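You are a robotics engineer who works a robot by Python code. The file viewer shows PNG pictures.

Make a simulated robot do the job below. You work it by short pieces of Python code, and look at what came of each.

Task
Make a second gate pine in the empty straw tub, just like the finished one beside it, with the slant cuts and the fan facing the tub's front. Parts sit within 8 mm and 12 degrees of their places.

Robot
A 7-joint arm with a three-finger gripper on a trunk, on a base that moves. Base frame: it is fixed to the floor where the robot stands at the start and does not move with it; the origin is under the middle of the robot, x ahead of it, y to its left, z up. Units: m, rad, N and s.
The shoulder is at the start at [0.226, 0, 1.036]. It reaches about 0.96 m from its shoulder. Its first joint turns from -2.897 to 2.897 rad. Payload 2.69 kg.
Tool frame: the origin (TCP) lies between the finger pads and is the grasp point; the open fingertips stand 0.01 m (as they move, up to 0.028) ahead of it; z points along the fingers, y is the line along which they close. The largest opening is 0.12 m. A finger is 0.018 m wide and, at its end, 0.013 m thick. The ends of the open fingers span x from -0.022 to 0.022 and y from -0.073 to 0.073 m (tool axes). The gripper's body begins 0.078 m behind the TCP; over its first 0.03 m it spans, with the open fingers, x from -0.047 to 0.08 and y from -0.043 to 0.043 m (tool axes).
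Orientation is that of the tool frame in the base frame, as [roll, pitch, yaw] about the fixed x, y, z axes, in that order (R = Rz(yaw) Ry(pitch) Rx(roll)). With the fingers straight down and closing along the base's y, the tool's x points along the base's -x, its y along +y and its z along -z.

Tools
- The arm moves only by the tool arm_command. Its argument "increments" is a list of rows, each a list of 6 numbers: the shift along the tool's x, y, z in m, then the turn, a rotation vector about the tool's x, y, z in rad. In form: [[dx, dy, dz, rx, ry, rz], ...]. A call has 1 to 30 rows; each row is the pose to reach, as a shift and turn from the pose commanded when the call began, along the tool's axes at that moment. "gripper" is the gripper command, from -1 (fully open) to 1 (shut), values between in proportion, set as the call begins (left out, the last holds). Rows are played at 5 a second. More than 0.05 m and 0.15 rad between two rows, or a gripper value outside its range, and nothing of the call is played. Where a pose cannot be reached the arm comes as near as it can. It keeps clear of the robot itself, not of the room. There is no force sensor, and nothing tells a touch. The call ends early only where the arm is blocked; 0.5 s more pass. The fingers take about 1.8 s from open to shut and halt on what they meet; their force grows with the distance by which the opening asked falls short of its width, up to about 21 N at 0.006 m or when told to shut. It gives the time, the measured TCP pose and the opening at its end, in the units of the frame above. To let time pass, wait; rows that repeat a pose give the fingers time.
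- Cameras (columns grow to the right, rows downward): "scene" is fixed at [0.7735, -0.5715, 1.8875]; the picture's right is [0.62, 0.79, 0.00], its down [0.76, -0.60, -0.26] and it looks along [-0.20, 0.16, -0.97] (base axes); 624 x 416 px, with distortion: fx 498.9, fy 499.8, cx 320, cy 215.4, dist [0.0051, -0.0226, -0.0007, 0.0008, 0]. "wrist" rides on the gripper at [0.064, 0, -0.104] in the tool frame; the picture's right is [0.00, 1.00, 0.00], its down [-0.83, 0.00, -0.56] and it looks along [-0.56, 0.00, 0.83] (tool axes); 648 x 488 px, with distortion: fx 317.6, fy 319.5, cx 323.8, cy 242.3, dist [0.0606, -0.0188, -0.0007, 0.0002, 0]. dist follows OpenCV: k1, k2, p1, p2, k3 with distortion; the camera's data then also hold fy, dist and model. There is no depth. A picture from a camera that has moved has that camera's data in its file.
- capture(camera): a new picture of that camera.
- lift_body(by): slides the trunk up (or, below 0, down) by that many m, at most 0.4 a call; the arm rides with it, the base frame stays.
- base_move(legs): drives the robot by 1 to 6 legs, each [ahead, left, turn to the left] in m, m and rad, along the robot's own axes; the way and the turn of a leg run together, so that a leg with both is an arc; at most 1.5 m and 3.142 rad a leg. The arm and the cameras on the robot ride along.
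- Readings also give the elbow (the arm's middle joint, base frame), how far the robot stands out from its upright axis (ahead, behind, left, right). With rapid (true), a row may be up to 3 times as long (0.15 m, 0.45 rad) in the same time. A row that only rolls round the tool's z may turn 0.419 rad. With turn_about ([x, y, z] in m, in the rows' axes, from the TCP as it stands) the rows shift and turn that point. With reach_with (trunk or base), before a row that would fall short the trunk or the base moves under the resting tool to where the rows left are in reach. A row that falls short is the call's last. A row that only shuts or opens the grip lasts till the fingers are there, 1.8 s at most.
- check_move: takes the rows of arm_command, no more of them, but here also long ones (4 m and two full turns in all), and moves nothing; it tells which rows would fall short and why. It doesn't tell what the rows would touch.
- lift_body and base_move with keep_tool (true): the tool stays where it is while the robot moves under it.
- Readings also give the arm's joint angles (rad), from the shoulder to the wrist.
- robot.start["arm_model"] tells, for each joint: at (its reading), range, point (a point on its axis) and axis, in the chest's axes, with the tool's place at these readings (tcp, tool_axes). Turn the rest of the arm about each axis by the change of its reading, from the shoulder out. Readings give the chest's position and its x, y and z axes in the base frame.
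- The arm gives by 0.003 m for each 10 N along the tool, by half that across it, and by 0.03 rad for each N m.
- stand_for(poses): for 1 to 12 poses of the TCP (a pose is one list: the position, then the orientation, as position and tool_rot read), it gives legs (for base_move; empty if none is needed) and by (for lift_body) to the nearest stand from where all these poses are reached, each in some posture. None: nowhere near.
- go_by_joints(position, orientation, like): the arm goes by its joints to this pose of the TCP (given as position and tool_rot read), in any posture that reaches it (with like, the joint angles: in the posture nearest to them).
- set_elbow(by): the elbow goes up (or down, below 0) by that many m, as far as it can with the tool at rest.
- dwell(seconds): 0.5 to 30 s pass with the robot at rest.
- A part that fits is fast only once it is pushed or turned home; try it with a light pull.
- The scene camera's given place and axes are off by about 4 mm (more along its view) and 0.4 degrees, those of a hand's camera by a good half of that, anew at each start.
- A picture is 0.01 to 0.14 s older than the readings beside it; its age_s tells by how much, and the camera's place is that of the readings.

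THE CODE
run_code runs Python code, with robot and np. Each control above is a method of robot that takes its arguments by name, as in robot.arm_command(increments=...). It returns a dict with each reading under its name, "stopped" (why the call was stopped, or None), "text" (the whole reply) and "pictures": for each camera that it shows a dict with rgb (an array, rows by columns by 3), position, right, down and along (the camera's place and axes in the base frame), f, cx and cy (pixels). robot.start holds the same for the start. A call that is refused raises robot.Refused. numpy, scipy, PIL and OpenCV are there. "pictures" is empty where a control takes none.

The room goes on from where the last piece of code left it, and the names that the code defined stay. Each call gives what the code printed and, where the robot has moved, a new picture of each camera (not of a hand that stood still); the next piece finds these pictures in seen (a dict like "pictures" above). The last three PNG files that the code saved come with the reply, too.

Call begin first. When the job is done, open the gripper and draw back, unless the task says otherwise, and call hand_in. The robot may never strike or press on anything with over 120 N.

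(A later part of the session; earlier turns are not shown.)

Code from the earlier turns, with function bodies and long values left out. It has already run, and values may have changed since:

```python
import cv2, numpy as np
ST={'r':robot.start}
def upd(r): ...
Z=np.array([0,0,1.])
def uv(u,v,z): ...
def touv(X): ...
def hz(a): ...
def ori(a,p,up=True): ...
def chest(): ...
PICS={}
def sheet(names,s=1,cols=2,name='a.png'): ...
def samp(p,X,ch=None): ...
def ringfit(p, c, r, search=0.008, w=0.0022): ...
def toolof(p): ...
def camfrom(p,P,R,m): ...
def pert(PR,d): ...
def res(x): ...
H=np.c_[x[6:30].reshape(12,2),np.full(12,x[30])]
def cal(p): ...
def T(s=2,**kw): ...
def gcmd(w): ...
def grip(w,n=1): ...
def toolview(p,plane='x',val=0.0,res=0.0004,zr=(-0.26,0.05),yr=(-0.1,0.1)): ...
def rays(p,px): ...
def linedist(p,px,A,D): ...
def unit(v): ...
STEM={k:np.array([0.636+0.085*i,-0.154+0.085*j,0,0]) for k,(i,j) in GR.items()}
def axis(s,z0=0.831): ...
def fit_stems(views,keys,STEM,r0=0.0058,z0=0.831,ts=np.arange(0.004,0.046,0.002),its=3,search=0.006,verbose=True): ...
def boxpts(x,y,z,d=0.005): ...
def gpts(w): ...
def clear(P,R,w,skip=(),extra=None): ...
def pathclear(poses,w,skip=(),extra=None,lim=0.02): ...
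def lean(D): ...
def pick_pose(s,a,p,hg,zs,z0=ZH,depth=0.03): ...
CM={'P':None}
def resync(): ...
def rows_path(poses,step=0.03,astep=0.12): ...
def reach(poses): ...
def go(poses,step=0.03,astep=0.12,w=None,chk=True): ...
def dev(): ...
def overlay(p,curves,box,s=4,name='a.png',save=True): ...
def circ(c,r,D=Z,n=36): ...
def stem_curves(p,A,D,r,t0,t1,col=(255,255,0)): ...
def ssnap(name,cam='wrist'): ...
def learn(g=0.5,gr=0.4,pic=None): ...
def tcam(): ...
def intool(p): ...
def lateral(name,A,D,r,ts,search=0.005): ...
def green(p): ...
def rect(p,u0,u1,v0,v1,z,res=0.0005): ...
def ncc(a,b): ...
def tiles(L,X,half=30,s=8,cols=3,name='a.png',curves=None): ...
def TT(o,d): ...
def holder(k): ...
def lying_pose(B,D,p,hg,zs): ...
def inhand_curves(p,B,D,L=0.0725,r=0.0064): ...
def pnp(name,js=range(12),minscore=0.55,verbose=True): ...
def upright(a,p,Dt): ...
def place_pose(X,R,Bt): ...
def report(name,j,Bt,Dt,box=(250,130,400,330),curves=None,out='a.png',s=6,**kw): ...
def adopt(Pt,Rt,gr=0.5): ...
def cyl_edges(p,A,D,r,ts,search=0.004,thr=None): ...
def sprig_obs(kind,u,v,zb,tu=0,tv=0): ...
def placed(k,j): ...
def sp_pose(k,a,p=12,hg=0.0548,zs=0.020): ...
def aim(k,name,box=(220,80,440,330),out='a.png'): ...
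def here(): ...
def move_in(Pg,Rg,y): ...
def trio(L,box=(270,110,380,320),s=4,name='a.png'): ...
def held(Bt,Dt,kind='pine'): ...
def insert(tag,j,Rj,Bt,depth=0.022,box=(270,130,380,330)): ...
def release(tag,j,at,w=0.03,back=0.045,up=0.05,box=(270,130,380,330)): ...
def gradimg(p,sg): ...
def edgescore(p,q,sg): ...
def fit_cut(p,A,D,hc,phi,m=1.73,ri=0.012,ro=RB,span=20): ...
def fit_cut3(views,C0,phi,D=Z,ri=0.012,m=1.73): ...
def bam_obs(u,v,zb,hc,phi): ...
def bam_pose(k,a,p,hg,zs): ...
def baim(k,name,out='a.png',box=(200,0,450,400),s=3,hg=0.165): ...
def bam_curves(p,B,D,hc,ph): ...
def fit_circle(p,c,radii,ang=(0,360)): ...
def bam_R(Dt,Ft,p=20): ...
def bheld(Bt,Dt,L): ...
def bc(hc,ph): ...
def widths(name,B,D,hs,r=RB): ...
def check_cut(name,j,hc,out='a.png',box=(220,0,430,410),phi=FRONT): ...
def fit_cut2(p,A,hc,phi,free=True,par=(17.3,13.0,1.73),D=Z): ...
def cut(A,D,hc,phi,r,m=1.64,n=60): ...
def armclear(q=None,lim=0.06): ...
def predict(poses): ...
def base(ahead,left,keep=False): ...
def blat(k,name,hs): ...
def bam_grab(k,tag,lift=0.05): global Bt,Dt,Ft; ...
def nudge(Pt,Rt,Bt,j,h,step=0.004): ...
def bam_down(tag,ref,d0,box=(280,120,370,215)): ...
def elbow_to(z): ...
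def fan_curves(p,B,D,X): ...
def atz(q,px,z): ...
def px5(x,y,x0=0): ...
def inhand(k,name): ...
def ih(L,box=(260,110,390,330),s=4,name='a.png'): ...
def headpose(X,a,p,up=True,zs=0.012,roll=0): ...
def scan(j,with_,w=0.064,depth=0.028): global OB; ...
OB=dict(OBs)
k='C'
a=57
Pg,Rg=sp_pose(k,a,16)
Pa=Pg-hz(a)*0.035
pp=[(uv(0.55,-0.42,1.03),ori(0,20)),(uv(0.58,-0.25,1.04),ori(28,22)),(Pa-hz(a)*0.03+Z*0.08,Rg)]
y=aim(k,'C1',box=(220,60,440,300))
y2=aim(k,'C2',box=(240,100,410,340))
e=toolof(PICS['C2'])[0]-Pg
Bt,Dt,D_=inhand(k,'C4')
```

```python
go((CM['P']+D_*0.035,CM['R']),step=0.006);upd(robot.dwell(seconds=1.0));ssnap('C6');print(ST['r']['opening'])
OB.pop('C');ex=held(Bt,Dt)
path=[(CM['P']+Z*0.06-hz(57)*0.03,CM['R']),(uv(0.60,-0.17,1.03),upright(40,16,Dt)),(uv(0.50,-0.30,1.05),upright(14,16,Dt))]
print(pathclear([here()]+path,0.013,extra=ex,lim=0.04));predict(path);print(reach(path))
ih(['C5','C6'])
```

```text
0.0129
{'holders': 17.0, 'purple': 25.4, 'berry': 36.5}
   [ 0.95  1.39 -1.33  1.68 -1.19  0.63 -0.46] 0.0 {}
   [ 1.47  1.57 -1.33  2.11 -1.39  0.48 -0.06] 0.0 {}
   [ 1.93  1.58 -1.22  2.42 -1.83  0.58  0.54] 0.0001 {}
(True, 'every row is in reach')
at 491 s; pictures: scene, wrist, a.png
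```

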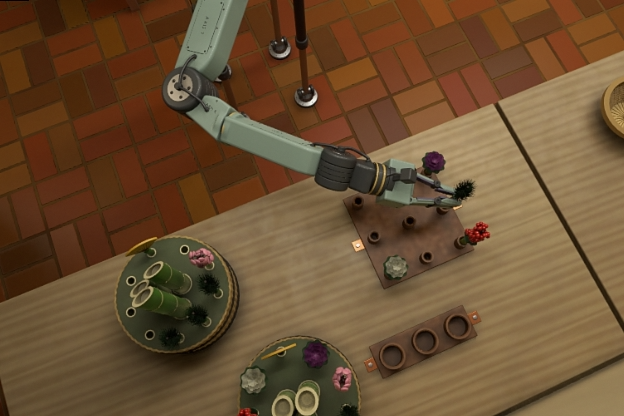

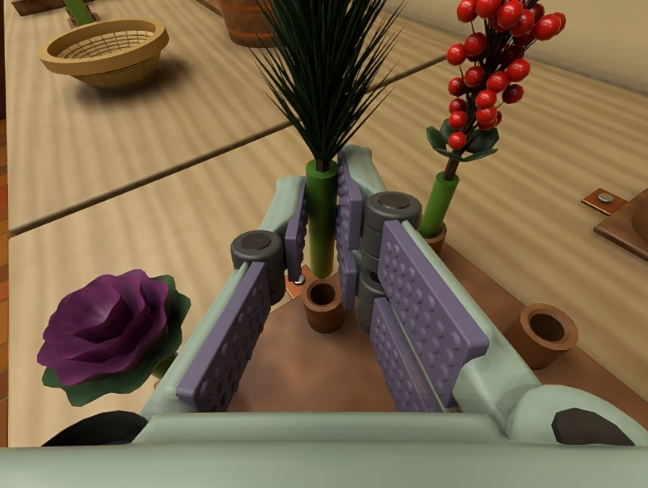

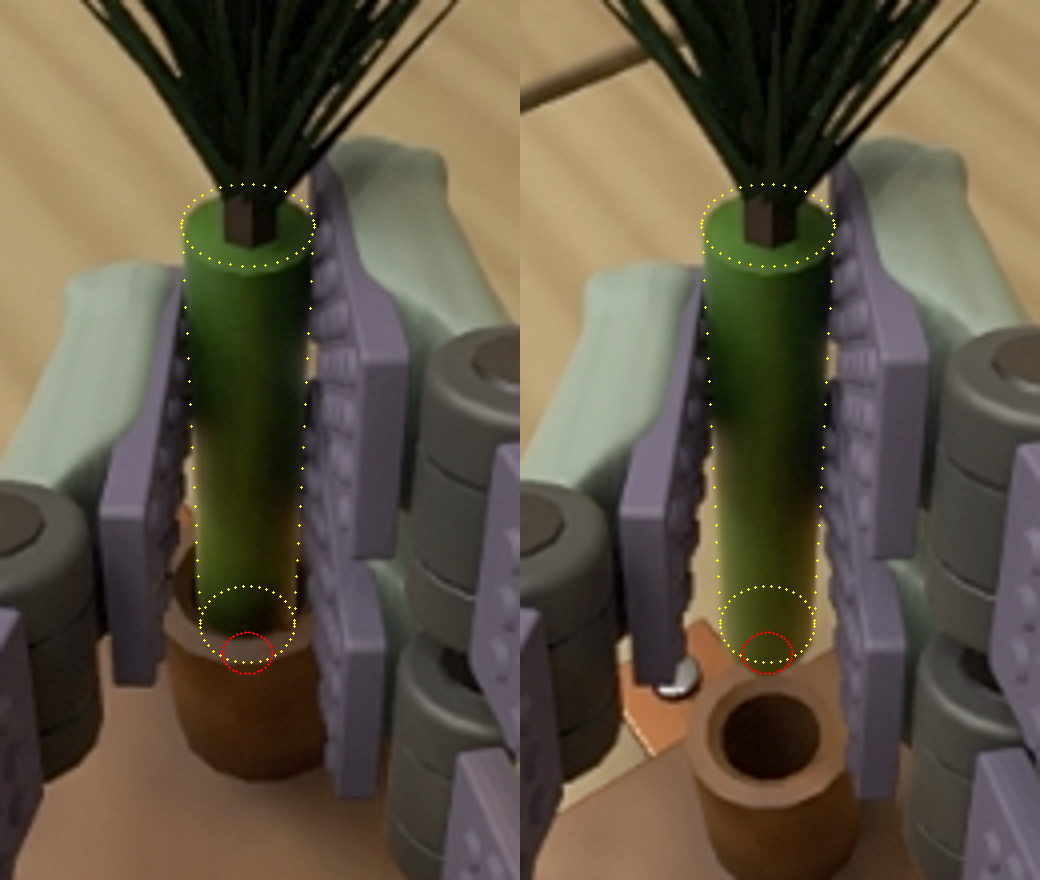

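```python
go(path[:1],step=0.012,astep=0.05)
go(path[1:3],step=0.018,astep=0.06)
print(pathclear([here(),(CM['P']+uv(0,-0.25,0),CM['R'])],0.013,extra=ex,lim=0.06))
base(0.0,-0.25);ssnap('C7');ih(['C6','C7']);print(ST['r']['opening'])
j=6;at=42;Rj=upright(at,16,Dt);Ph=place_pose(H[j]+Z*0.015,Rj,Bt)
path=[(uv(0.52,-0.70,1.05),upright(20,16,Dt)),(uv(0.63,-0.74,1.02),Rj),(Ph[0]-hz(at)*0.03+Z*0.02,Rj),Ph]
print(pathclear([here()]+path,0.013,extra=ex,lim=0.04));print(ST['r']['joint angles'],touv(ST['r']['elbow']));predict(path+[place_pose(H[j]-Z*0.022,Rj,Bt)]);print(reach(path))
```

```text
{'t0': 42.3}
base [-0.1643 -0.4105  0.    ] -0.25 tcp [ 0.5056 -0.5513  1.0519] [1.962, 1.682, -1.255, 2.423, -1.85, 0.48, 0.613] [-0.0451 -0.749   1.063 ]
0.0129
{'t5': 14.4, 'tub': 15.0, 't0': 21.2, 't11': 31.3, 't9': 33.9}
[1.962, 1.682, -1.255, 2.423, -1.85, 0.478, 0.613] [-0.0451 -0.749   1.063 ]
   [ 1.89  1.37 -1.15  1.97 -1.19  0.8  -0.38] 0.0001 {}
   [ 1.4   1.36 -1.03  1.2  -0.9   1.25 -1.01] 0.0001 {}
   [ 1.25  1.36 -1.07  1.19 -0.96  1.1  -0.97] 0.0 {}
   [ 1.2   1.34 -1.09  1.17 -0.98  1.06 -0.98] 0.0 {}
   [ 1.21  1.28 -1.11  1.18 -0.99  1.04 -1.03] 0.0 {}
(True, 'every row is in reach')
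at 501 s; pictures: scene, wrist, a.png
```

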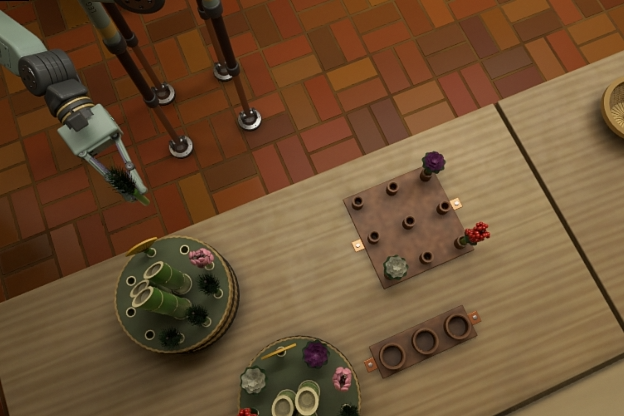

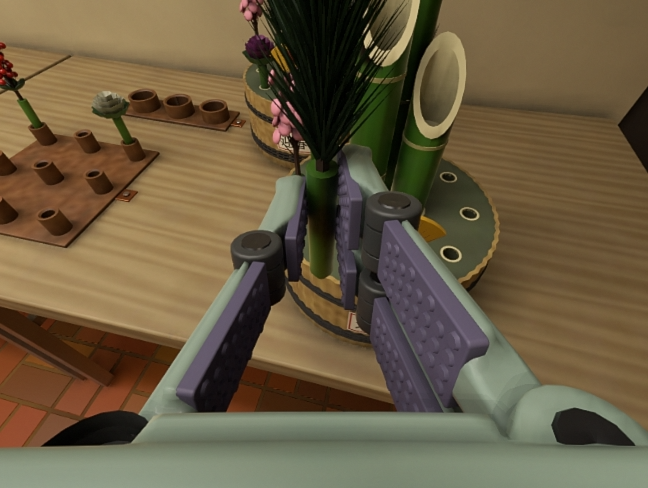

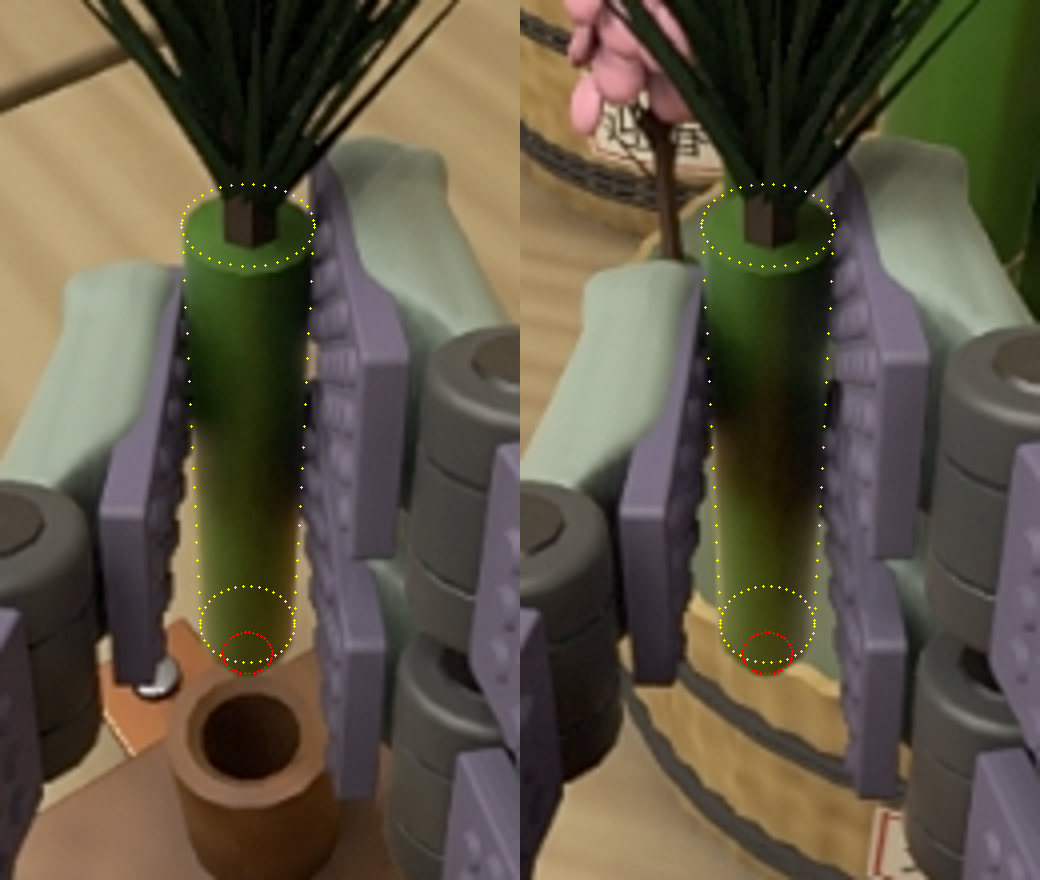

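```python
path[0]=(uv(0.51,-0.70,1.06),path[0][1])
go(path[:2],step=0.018,astep=0.06);ssnap('C8');print(dev(),ST['r']['opening'],armclear(),touv(ST['r']['elbow']));learn(pic='C8')
go(path[2:3],step=0.015,astep=0.06);go(Ph,step=0.008);ssnap('C9');print(dev(),armclear())
Pt,Rt=report('C9',j,Bt,Dt,s=5)
```

```text
('dev mm', array([-1.4993,  0.1585, -1.1   ]), array([-0.0053,  0.0021, -0.0073]), [1.415, 1.382, -1.066, 1.208, -0.869, 1.22, -1.021]) 0.0129 {} [ 0.1483 -0.7518  0.9615]
('dev mm', array([-0.9598, -1.8202,  0.0355]), array([ 0.0012,  0.001 , -0.0039]), [1.211, 1.36, -1.119, 1.171, -0.941, 1.04, -0.997]) {}
pnp [6, 7] d [0.2557 0.9568 0.8491] [ 0.0006 -0.0005 -0.    ] rms px 0.012094908837669322
tip-hole mm [-0.2453 -0.049  15.5805] tilt [-0.0012 -0.004 ]
at 509 s; pictures: scene, wrist, a.png
```

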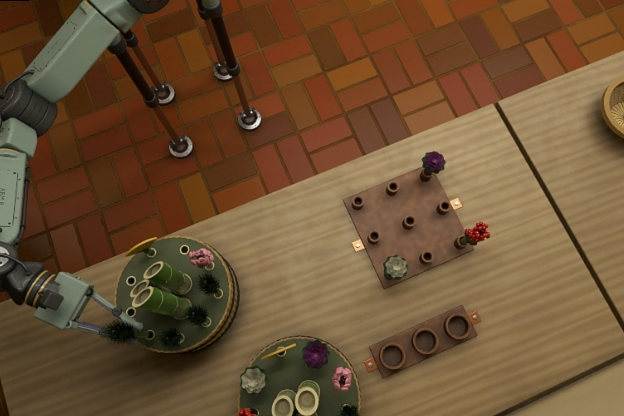

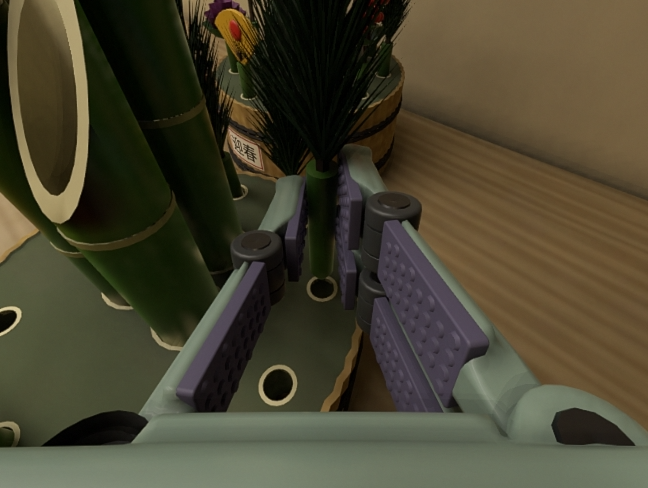

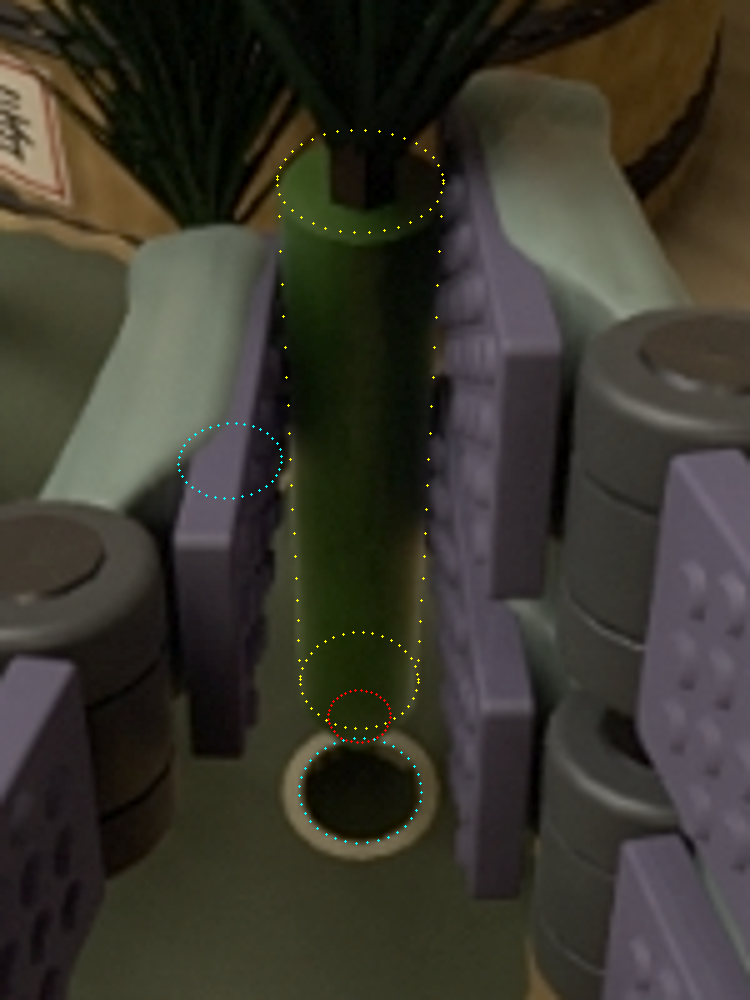

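```python
insert('C',j,Rj,Bt);ih(['C9','Ci1','Ci2'])
```

```text
('dev mm', array([-0.5633,  0.5637,  0.6355]), array([-0.0068,  0.0013,  0.0019]), [1.213, 1.304, -1.138, 1.173, -0.958, 1.035, -1.049]) 0.0129
at 513 s; pictures: scene, wrist, a.png
```

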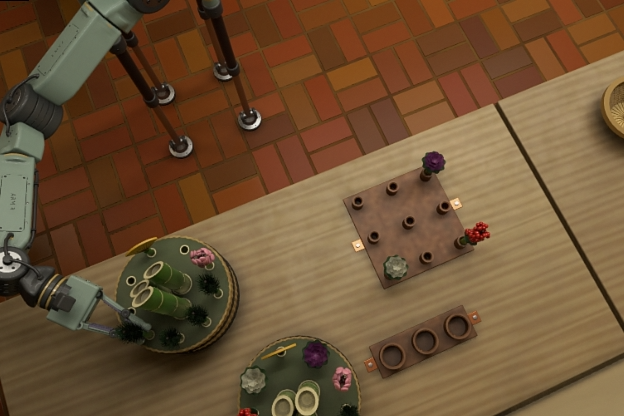

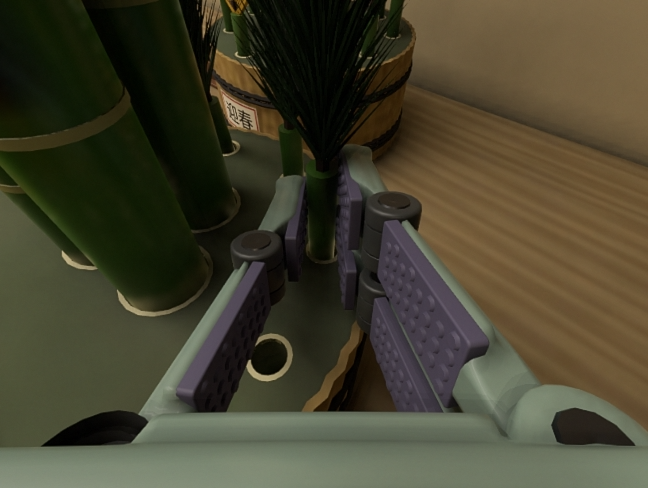

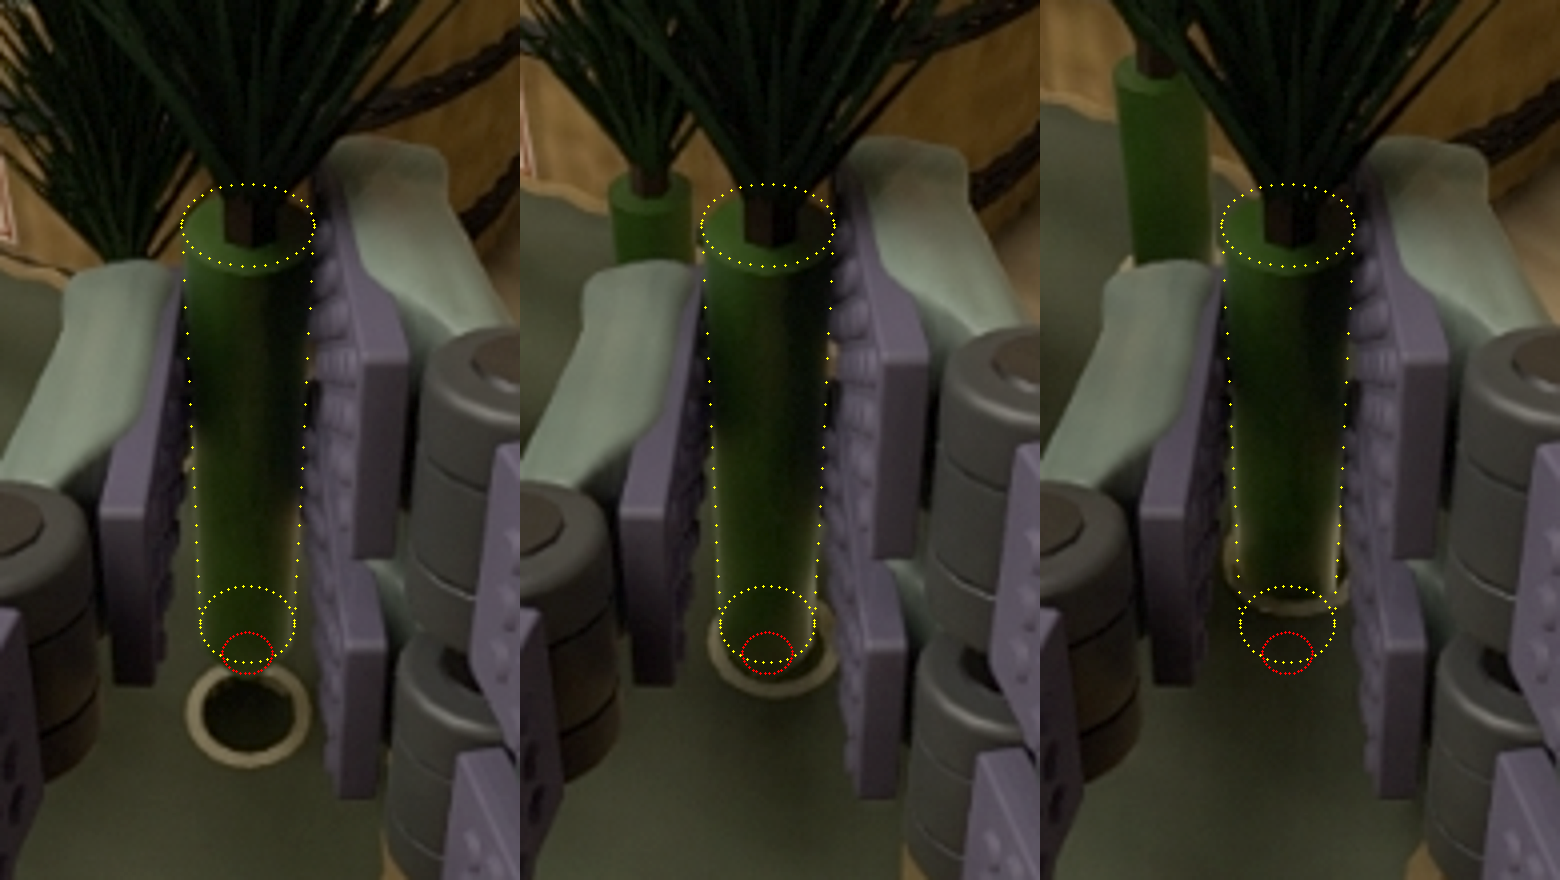

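```python
release('C',j,at);placed('C',6)
S2,dv=fit_stems(['P1','P2','P5','P6','D1','D2','D5','C0','C1','C2','C5','C6'],['purple','berry'],STEM,r0=0.0063)
```

```text
pnp [1, 6, 7] d [ 0.405   0.2642 -0.0456] [-0.0003 -0.0014  0.0003] rms px 0.02791474769148453
r 0.005662183612635379 rms 0.0002372685997391923
purple [ 0.6343  0.0159  0.0196 -0.0025] [0.0003 0.0006 0.0037 0.0074] [('P1', 34), ('P2', 38), ('P5', 28), ('P6', 12), ('C1', 34), ('C2', 14), ('C5', 10)]
berry [ 0.8031  0.0142  0.0662 -0.0343] [0.0008 0.0007 0.0083 0.007 ] [('P1', 14), ('P5', 14), ('P6', 28), ('D1', 40), ('D2', 32), ('D5', 34), ('C0', 22), ('C1', 40), ('C2', 38), ('C5', 38), ('C6', 42)]
at 517 s; pictures: scene, wrist, a.png, b.png
```

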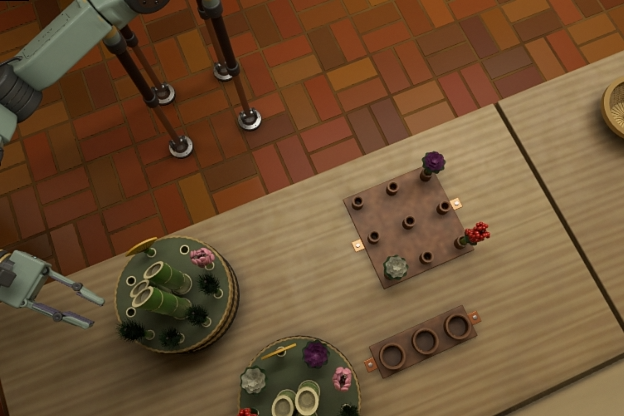

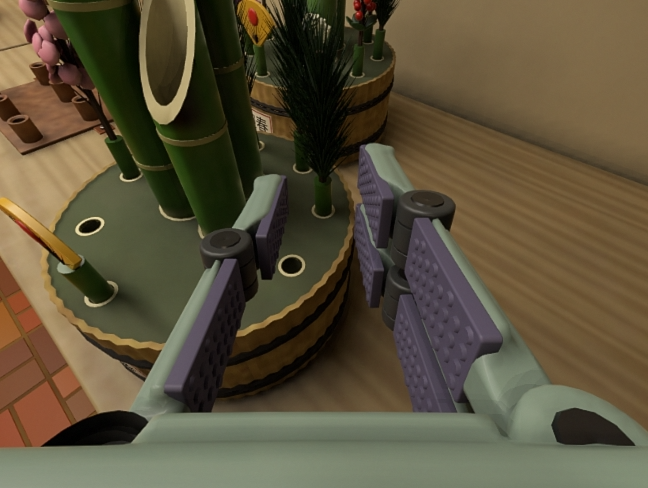

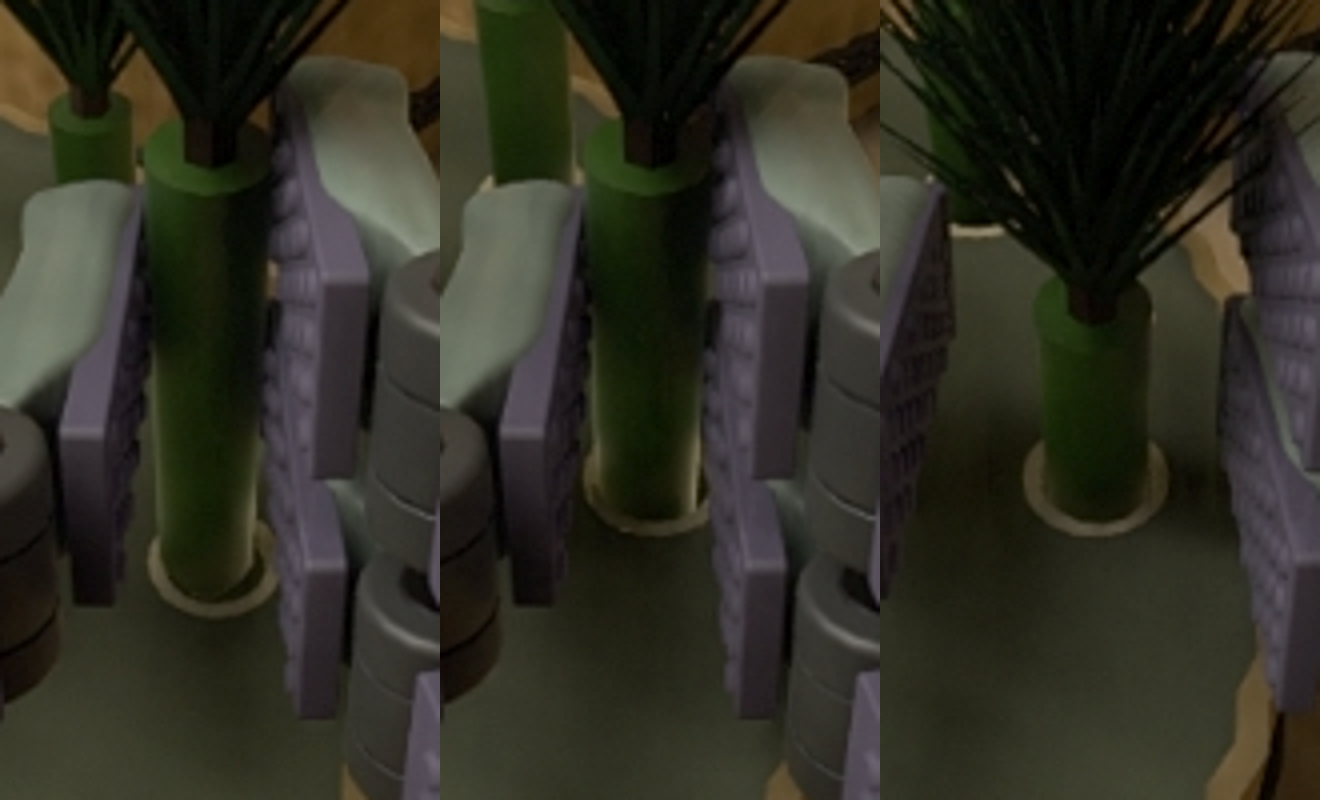

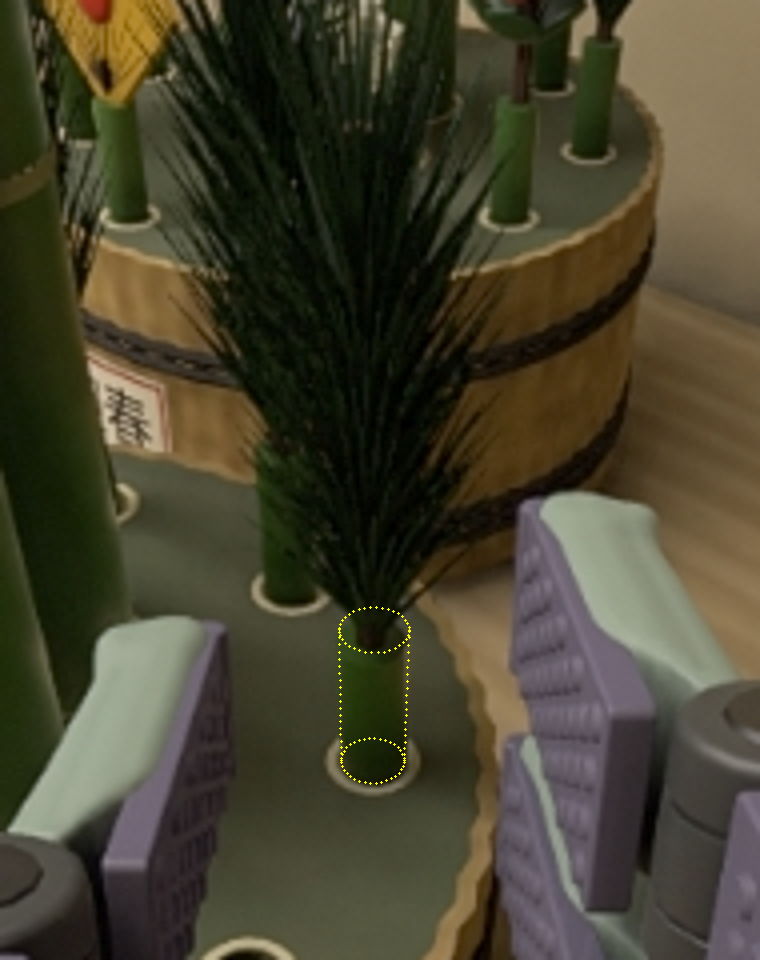

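```python
STEM['purple']=S2['purple'];STEM['berry']=np.array([0.8040,0.0146,0.07,-0.04])
path=[(uv(0.58,-0.75,1.04),ori(35,16)),(uv(0.50,-0.70,1.06),ori(20,16)),(uv(0.495,-0.55,1.06),ori(14,16))]
print(pathclear([here()]+path+[(uv(0.495,-0.3,1.06),ori(14,16))],0.03,lim=0.05));predict(path)
go(path,step=0.03,astep=0.1)
base(0.0,0.25);base(0.06,0.0)
k='berry'
for a in (30,35,40,45,50,55):
    Pg,Rg=sp_pose(k,a,16);Pa=Pg-hz(a)*0.035
    pp=[(Pa-hz(a)*0.03+Z*0.08,Rg),(Pa,Rg),(Pg,Rg)]
    print(a,pathclear([here()]+pp,0.03,skip=(k,),lim=0.04));predict(pp);print(reach(pp))
```

```text
{'t6': 46.9}
   [ 1.59  1.37 -1.07  1.43 -0.9   1.12 -0.87] 0.0 {}
   [ 1.94  1.42 -1.15  1.99 -1.11  0.79 -0.41] 0.0001 {}
   [ 1.96  1.61 -1.19  2.43 -1.78  0.57  0.53] 0.0002 {}
base [-0.1741 -0.1618  0.    ] -0.244 tcp [ 0.4913 -0.3017  1.0608] [2.033, 1.803, -1.258, 2.424, -1.737, 0.36, 0.574] [-0.0655 -0.4864  1.1043]
base [-0.1158 -0.1635  0.    ] -0.241 tcp [ 0.5512 -0.3001  1.0609] [2.033, 1.803, -1.258, 2.424, -1.737, 0.36, 0.574] [-0.0066 -0.4847  1.1066]
30 {'holders': 2.8, 'purple': 16.3, 'table': 34.1}
   [ 1.02  1.47 -1.48  2.07 -2.46  0.67  0.96] 0.0 {}
   [ 0.96  1.31 -1.58  1.96 -2.64  0.61  0.95] 0.0 {}
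   [ 0.86  1.32 -1.56  1.84 -2.62  0.59  0.95] 0.0 {'purple': 57, 'holders': 57}
(True, 'every row is in reach')
35 {'holders': 2.7, 'purple': 29.6, 'table': 34.1}
   [ 1.05  1.51 -1.51  2.02 -2.3   0.52  0.82] 0.0 {}
   [ 0.98  1.34 -1.59  1.91 -2.48  0.48  0.8 ] 0.0 {'holders': 56}
   [ 0.88  1.35 -1.58  1.8  -2.47  0.46  0.8 ] 0.0 {'holders': 51}
(True, 'every row is in reach')
40 {'holders': 2.6, 'table': 34.0}
   [ 1.07  1.6  -1.57  1.95 -2.08  0.34  0.65] 0.0001 {}
   [ 0.99  1.41 -1.64  1.85 -2.26  0.33  0.63] 0.0 {'holders': 51}
   [ 0.89  1.42 -1.63  1.75 -2.25  0.33  0.63] 0.0 {'holders': 47}
(True, 'every row is in reach')
45 {'holders': 2.5, 'table': 33.9}
   [ 1.07  1.58 -1.56  1.88 -1.62  0.31  0.15] 0.0004 {}
   [ 0.99  1.45 -1.66  1.79 -1.79  0.24  0.17] 0.0 {'holders': 49}
   [ 0.89  1.44 -1.64  1.7  -1.8   0.24  0.18] 0.0 {'holders': 45}
(True, 'every row is in reach')
50 {'holders': 2.3, 'white': 30.6, 'table': 33.9}
   [ 1.05  1.43 -1.44  1.8  -1.36  0.47 -0.25] 0.0003 {}
   [ 0.98  1.31 -1.54  1.71 -1.42  0.4  -0.34] 0.0 {'holders': 50}
   [ 0.88  1.32 -1.53  1.63 -1.43  0.38 -0.32] 0.0 {'holders': 45}
(True, 'every row is in reach')
55 {'holders': 2.2, 'white': 18.7, 'table': 33.9}
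   [ 1.02  1.35 -1.36  1.7  -1.21  0.61 -0.49] 0.0002 {}
   [ 0.95  1.22 -1.43  1.63 -1.26  0.55 -0.6 ] 0.0 {'holders': 56, 'table': 59}
   [ 0.86  1.24 -1.43  1.55 -1.27  0.52 -0.58] 0.0 {'white': 58, 'holders': 47, 'table': 59}
(True, 'every row is in reach')
at 525 s; pictures: scene, wrist
```

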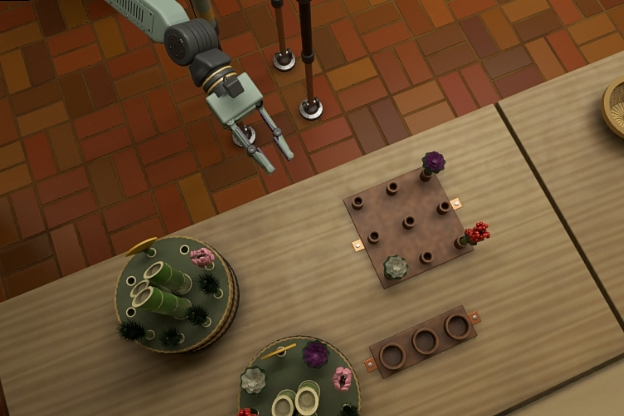

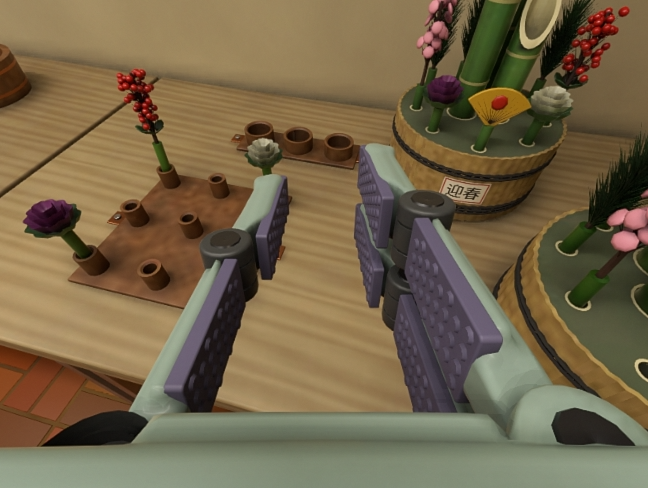

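```python
a=35;Pg,Rg=sp_pose(k,a,15);Pa=Pg-hz(a)*0.035
pp=[(Pa-hz(a)*0.03+Z*0.08,Rg)]
go(pp,step=0.03,astep=0.1);ssnap('R0');learn(pic='R0');print(dev(),armclear())
go((Pa+Z*0.003,Rg),step=0.015);ssnap('R1');print(dev(),armclear());learn(pic='R1');y=aim(k,'R1',box=(220,40,440,280));print(y)
```

```text
('dev mm', array([ 0.3291, -2.4283, -2.623 ]), array([ 0.0013, -0.0008, -0.0003]), [1.058, 1.522, -1.532, 2.016, -2.356, 0.487, 0.876]) {}
('dev mm', array([-0.5471,  2.0365, -1.523 ]), array([ 0.0013, -0.0008, -0.0003]), [0.981, 1.346, -1.602, 1.916, -2.527, 0.466, 0.852]) {'holders': 56}
stem in tool [0.0073 0.001  0.055 ] [ 0.9661 -0.0013 -0.2582] measured y (np.float64(0.45), np.float64(-0.009), 24)
0.0004463780875722949
at 531 s; pictures: scene, wrist, a.png
```

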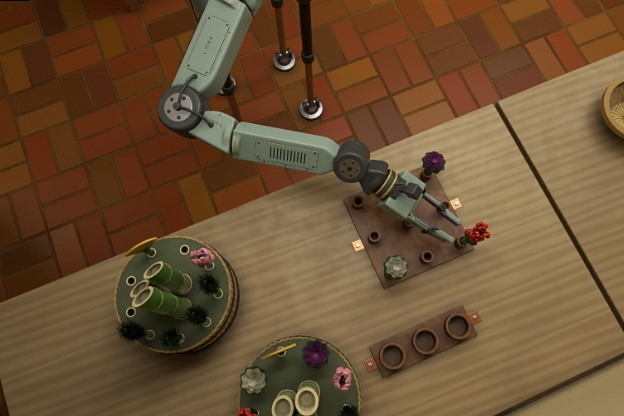

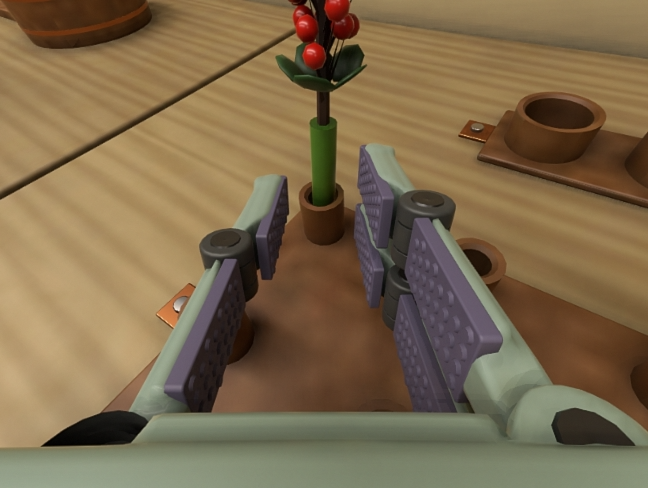

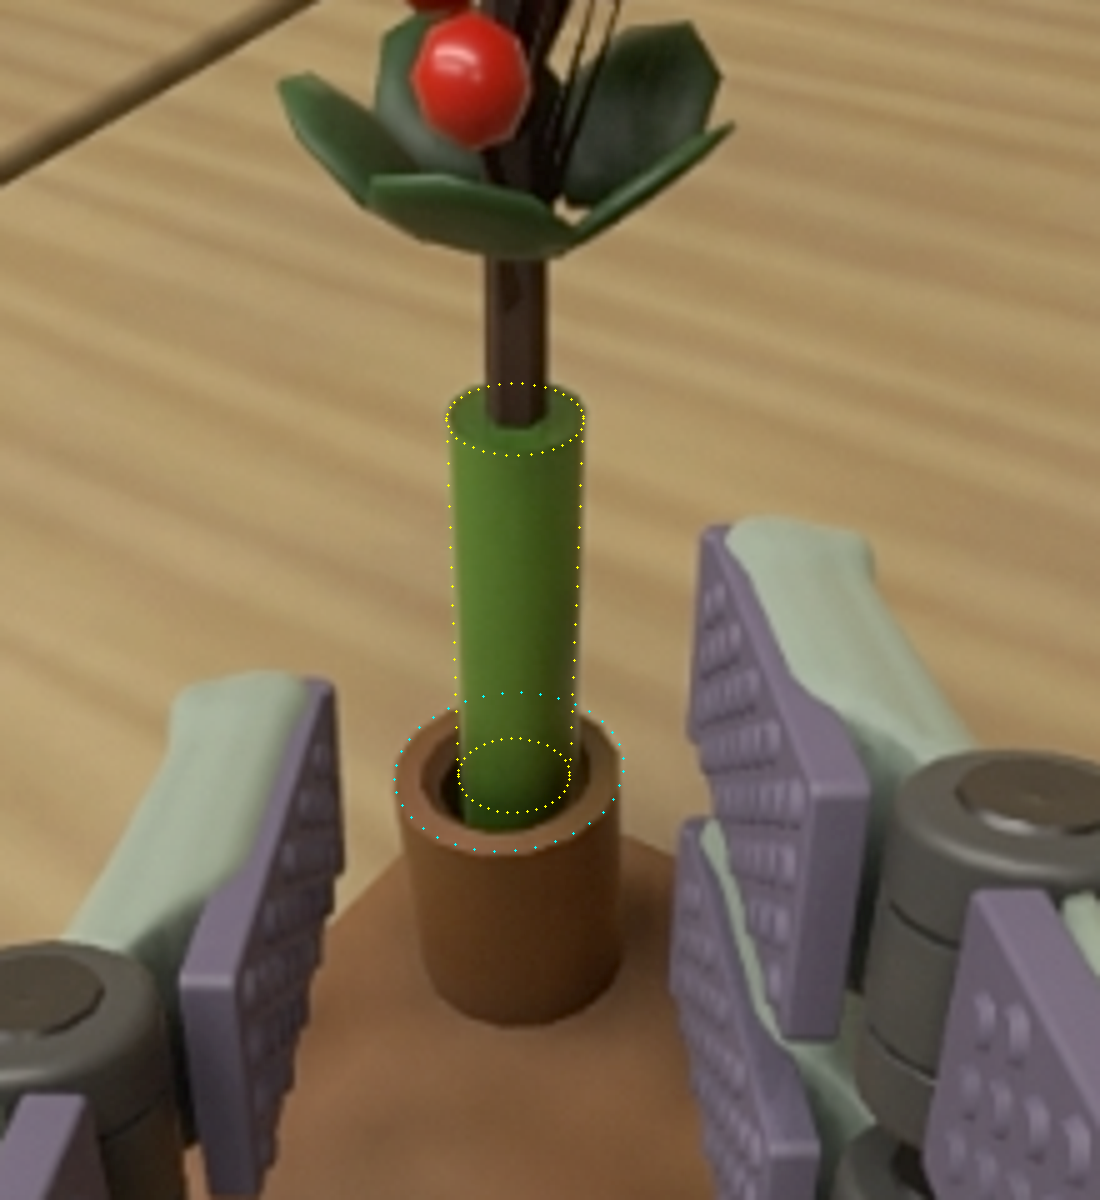

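```python
move_in(Pg,Rg,y);ssnap('R2');print(dev());y2=aim(k,'R2',box=(240,80,410,320));print(y2)
e=toolof(PICS['R2'])[0]-Pg;print(touv(e)*1000,e@hz(a))
```

```text
('dev mm', array([-1.162 ,  0.6553, -0.5311]), array([ 0.0013, -0.0008,  0.0007]), [0.887, 1.34, -1.583, 1.81, -2.515, 0.452, 0.834])
stem in tool [0.     0.0019 0.0207] [ 0.9663 -0.0013 -0.2574] measured y (np.float64(0.65), np.float64(-0.001), 14)
0.0006476161807924345
[-1.6867  1.1969 -0.299 ] -0.0006952009291543313
at 533 s; pictures: scene, wrist, a.png
```

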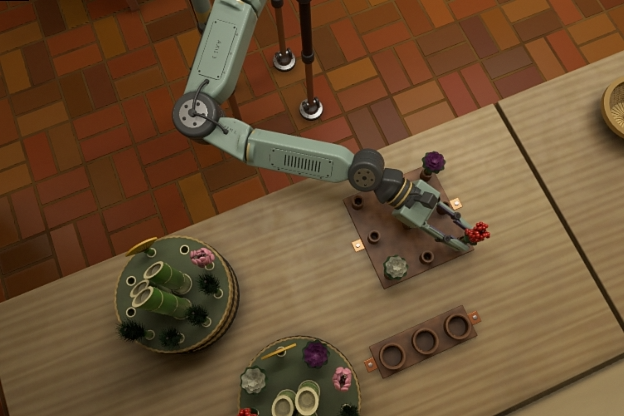

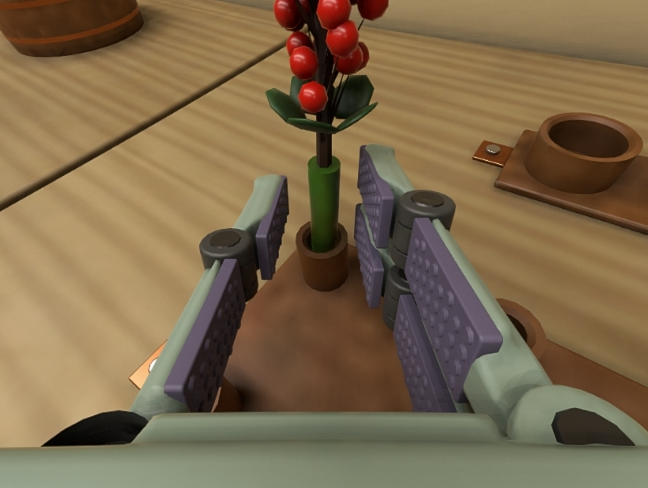

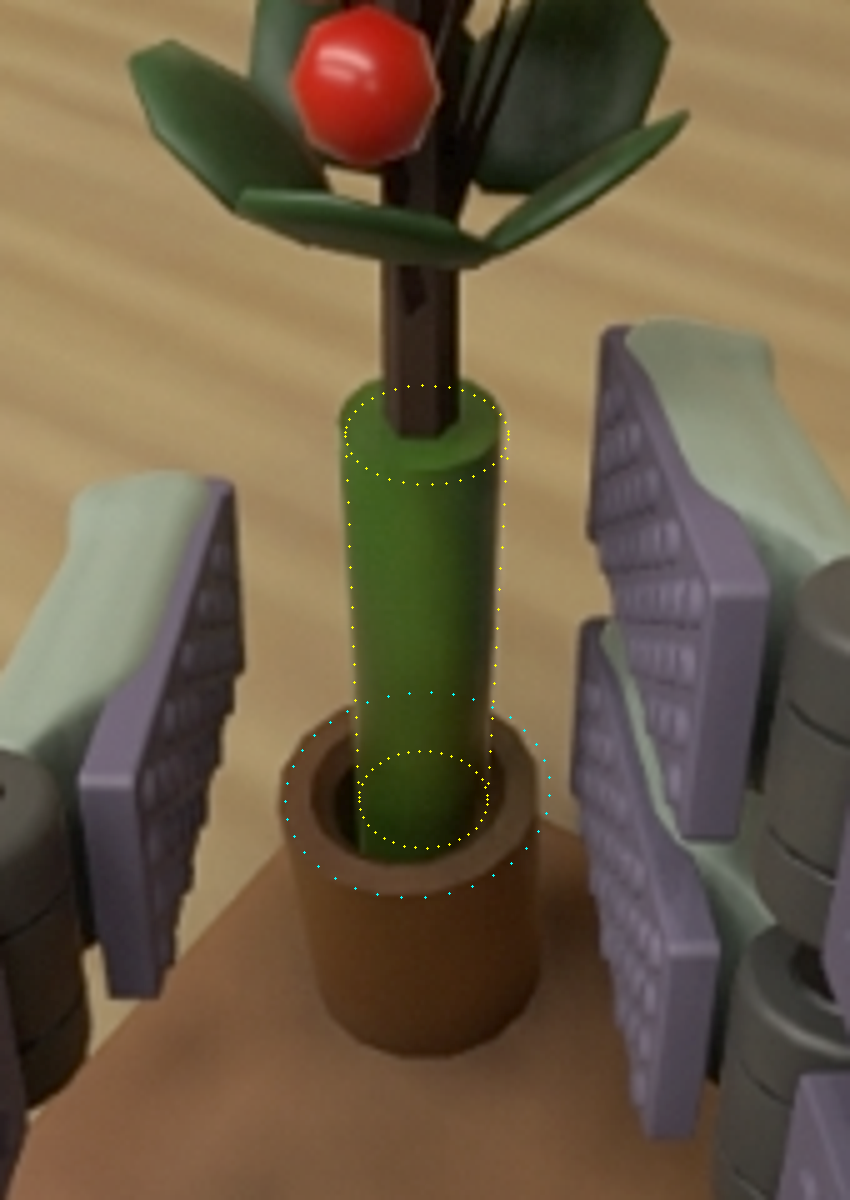

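```python
go((CM['P']+Rg[:,1]*y2+hz(a)*0.0015,CM['R']));ssnap('R3')
grip(0.0);ssnap('R4');print(ST['r']['opening'],dev());print(touv(toolof(PICS['R4'])[0]-Pg)*1000)
Bt,Dt,D_=inhand(k,'R4');print(Bt,Dt)
go((CM['P']+D_*0.012,CM['R']),step=0.004);upd(robot.dwell(seconds=1.0));ssnap('R5');print(ST['r']['opening'])
ih(['R3','R4','R5'])
```

```text
0.0131 ('dev mm', array([-1.5358, -0.3827, -0.684 ]), array([ 0.0013, -0.0008, -0.0003]), [0.883, 1.342, -1.583, 1.803, -2.513, 0.45, 0.833])
[-0.01    0.8437 -0.559 ]
[-0.0525  0.0006  0.0336] [ 0.9659  0.     -0.2588]
0.0131
at 538 s; pictures: scene, wrist, a.png
```

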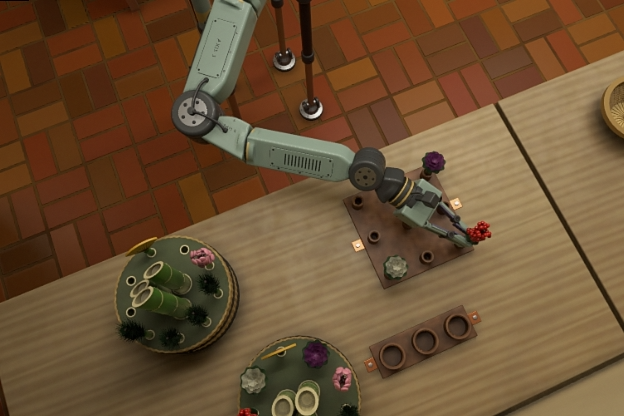

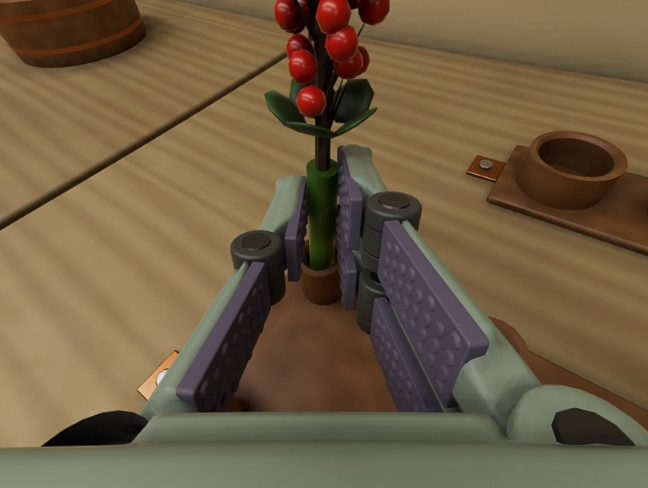

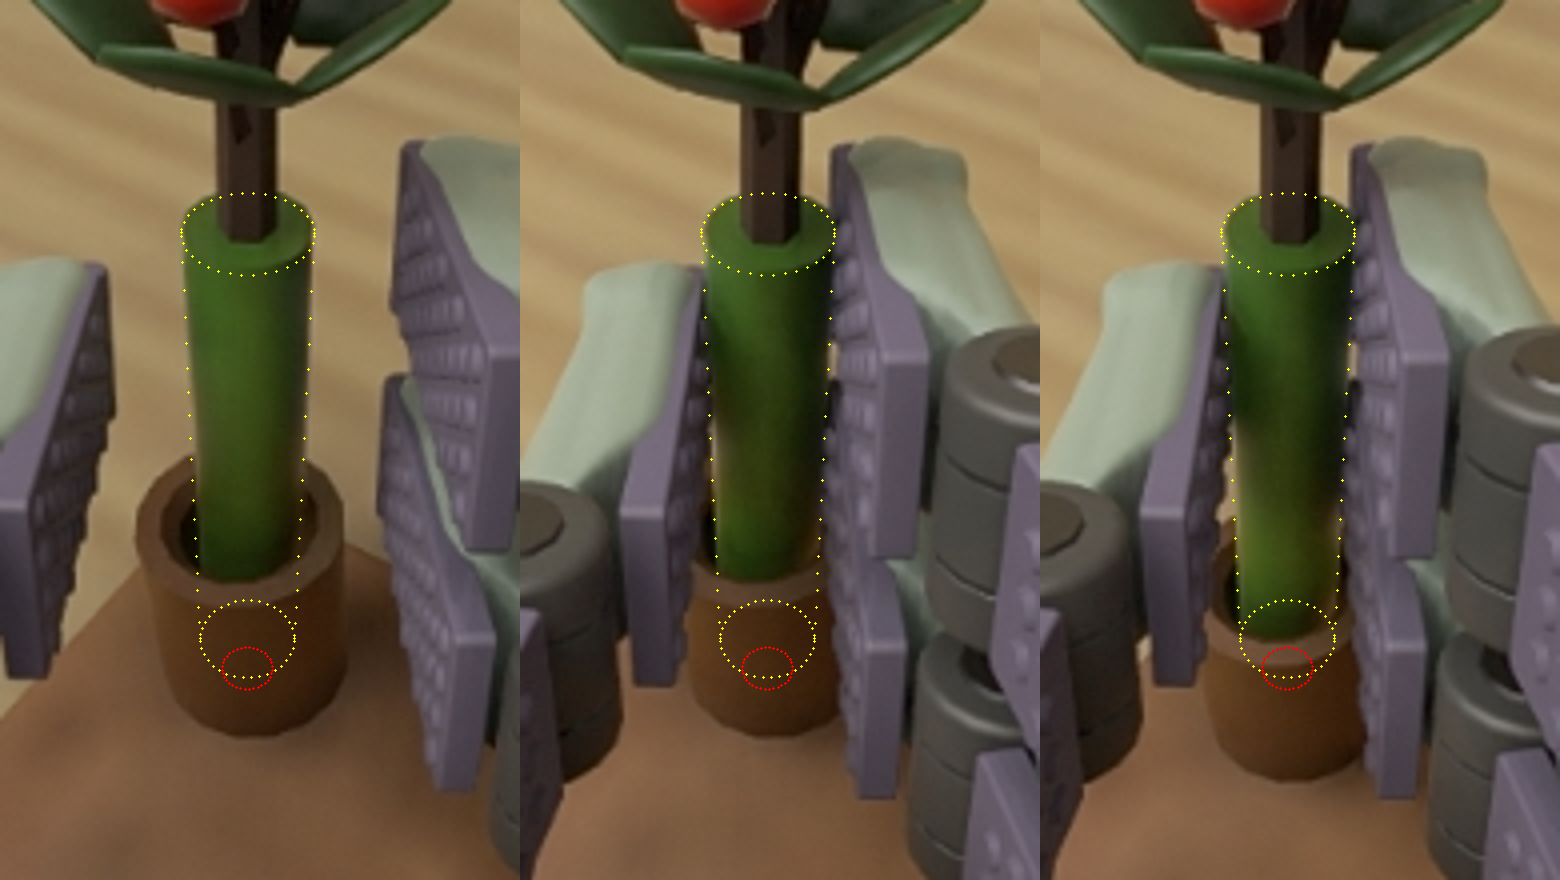

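```python
go((CM['P']+D_*0.035,CM['R']),step=0.006);upd(robot.dwell(seconds=1.0));ssnap('R6');print(ST['r']['opening'])
OB.pop('berry');ex=held(Bt,Dt)
path=[(CM['P']+Z*0.06-hz(35)*0.03,CM['R']),(uv(0.66,-0.17,1.03),upright(28,15,Dt)),(uv(0.565,-0.30,1.06),upright(14,15,Dt))]
print(pathclear([here()]+path,0.013,extra=ex,lim=0.04));predict(path);print(reach(path))
go(path[:1],step=0.012,astep=0.05)
go(path[1:3],step=0.018,astep=0.06)
base(-0.07,0.0)
print(pathclear([here(),(CM['P']+uv(0,-0.25,0),CM['R'])],0.013,extra=ex,lim=0.06))
base(0.0,-0.25);ssnap('R7');ih(['R5','R6','R7']);print(ST['r']['opening'])
j=7
for at in (25,35,45,55,65):
    Rj=upright(at,15,Dt)
    P1=place_pose(H[j]+Z*0.03,Rj,Bt);P2=place_pose(H[j]-Z*0.022,Rj,Bt)
    print(at,pathclear([(P1[0]-hz(at)*0.1+Z*0.02,Rj),P1,P2,(P2[0]-hz(at)*0.045+Z*0.003,Rj),(P2[0]-hz(at)*0.08+Z*0.05,Rj)],0.03,lim=0.03))
```

```text
0.0131
{'holders': 17.0, 'purple': 32.5}
   [ 0.95  1.59 -1.5   1.9  -2.26  0.49  0.84] 0.0 {}
   [ 1.5   1.71 -1.39  2.24 -2.09  0.43  0.77] 0.0001 {}
   [ 1.98  1.77 -1.27  2.4  -1.85  0.39  0.67] 0.0001 {}
(True, 'every row is in reach')
base [-0.181  -0.1645  0.    ] -0.237 tcp [ 0.495  -0.3007  1.0609] [1.986, 1.794, -1.283, 2.412, -1.888, 0.368, 0.703] [-0.0553 -0.4921  1.1033]
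{'t0': 49.5}
base [-0.18   -0.4129  0.    ] -0.238 tcp [ 0.4998 -0.5456  1.0602] [1.988, 1.796, -1.283, 2.412, -1.888, 0.367, 0.703] [-0.0531 -0.7405  1.1049]
0.0131
25 {'tub': 8.9, 't11': 14.8, 't6': 23.2}
35 {'tub': 8.9, 't11': 15.6, 't6': 20.4}
45 {'tub': 8.9, 't6': 17.0, 't11': 18.1}
55 {'tub': 8.9, 't6': 12.3, 't11': 21.9}
65 {'t6': 8.2, 'tub': 8.9, 't11': 26.6}
at 552 s; pictures: scene, wrist, a.png
```

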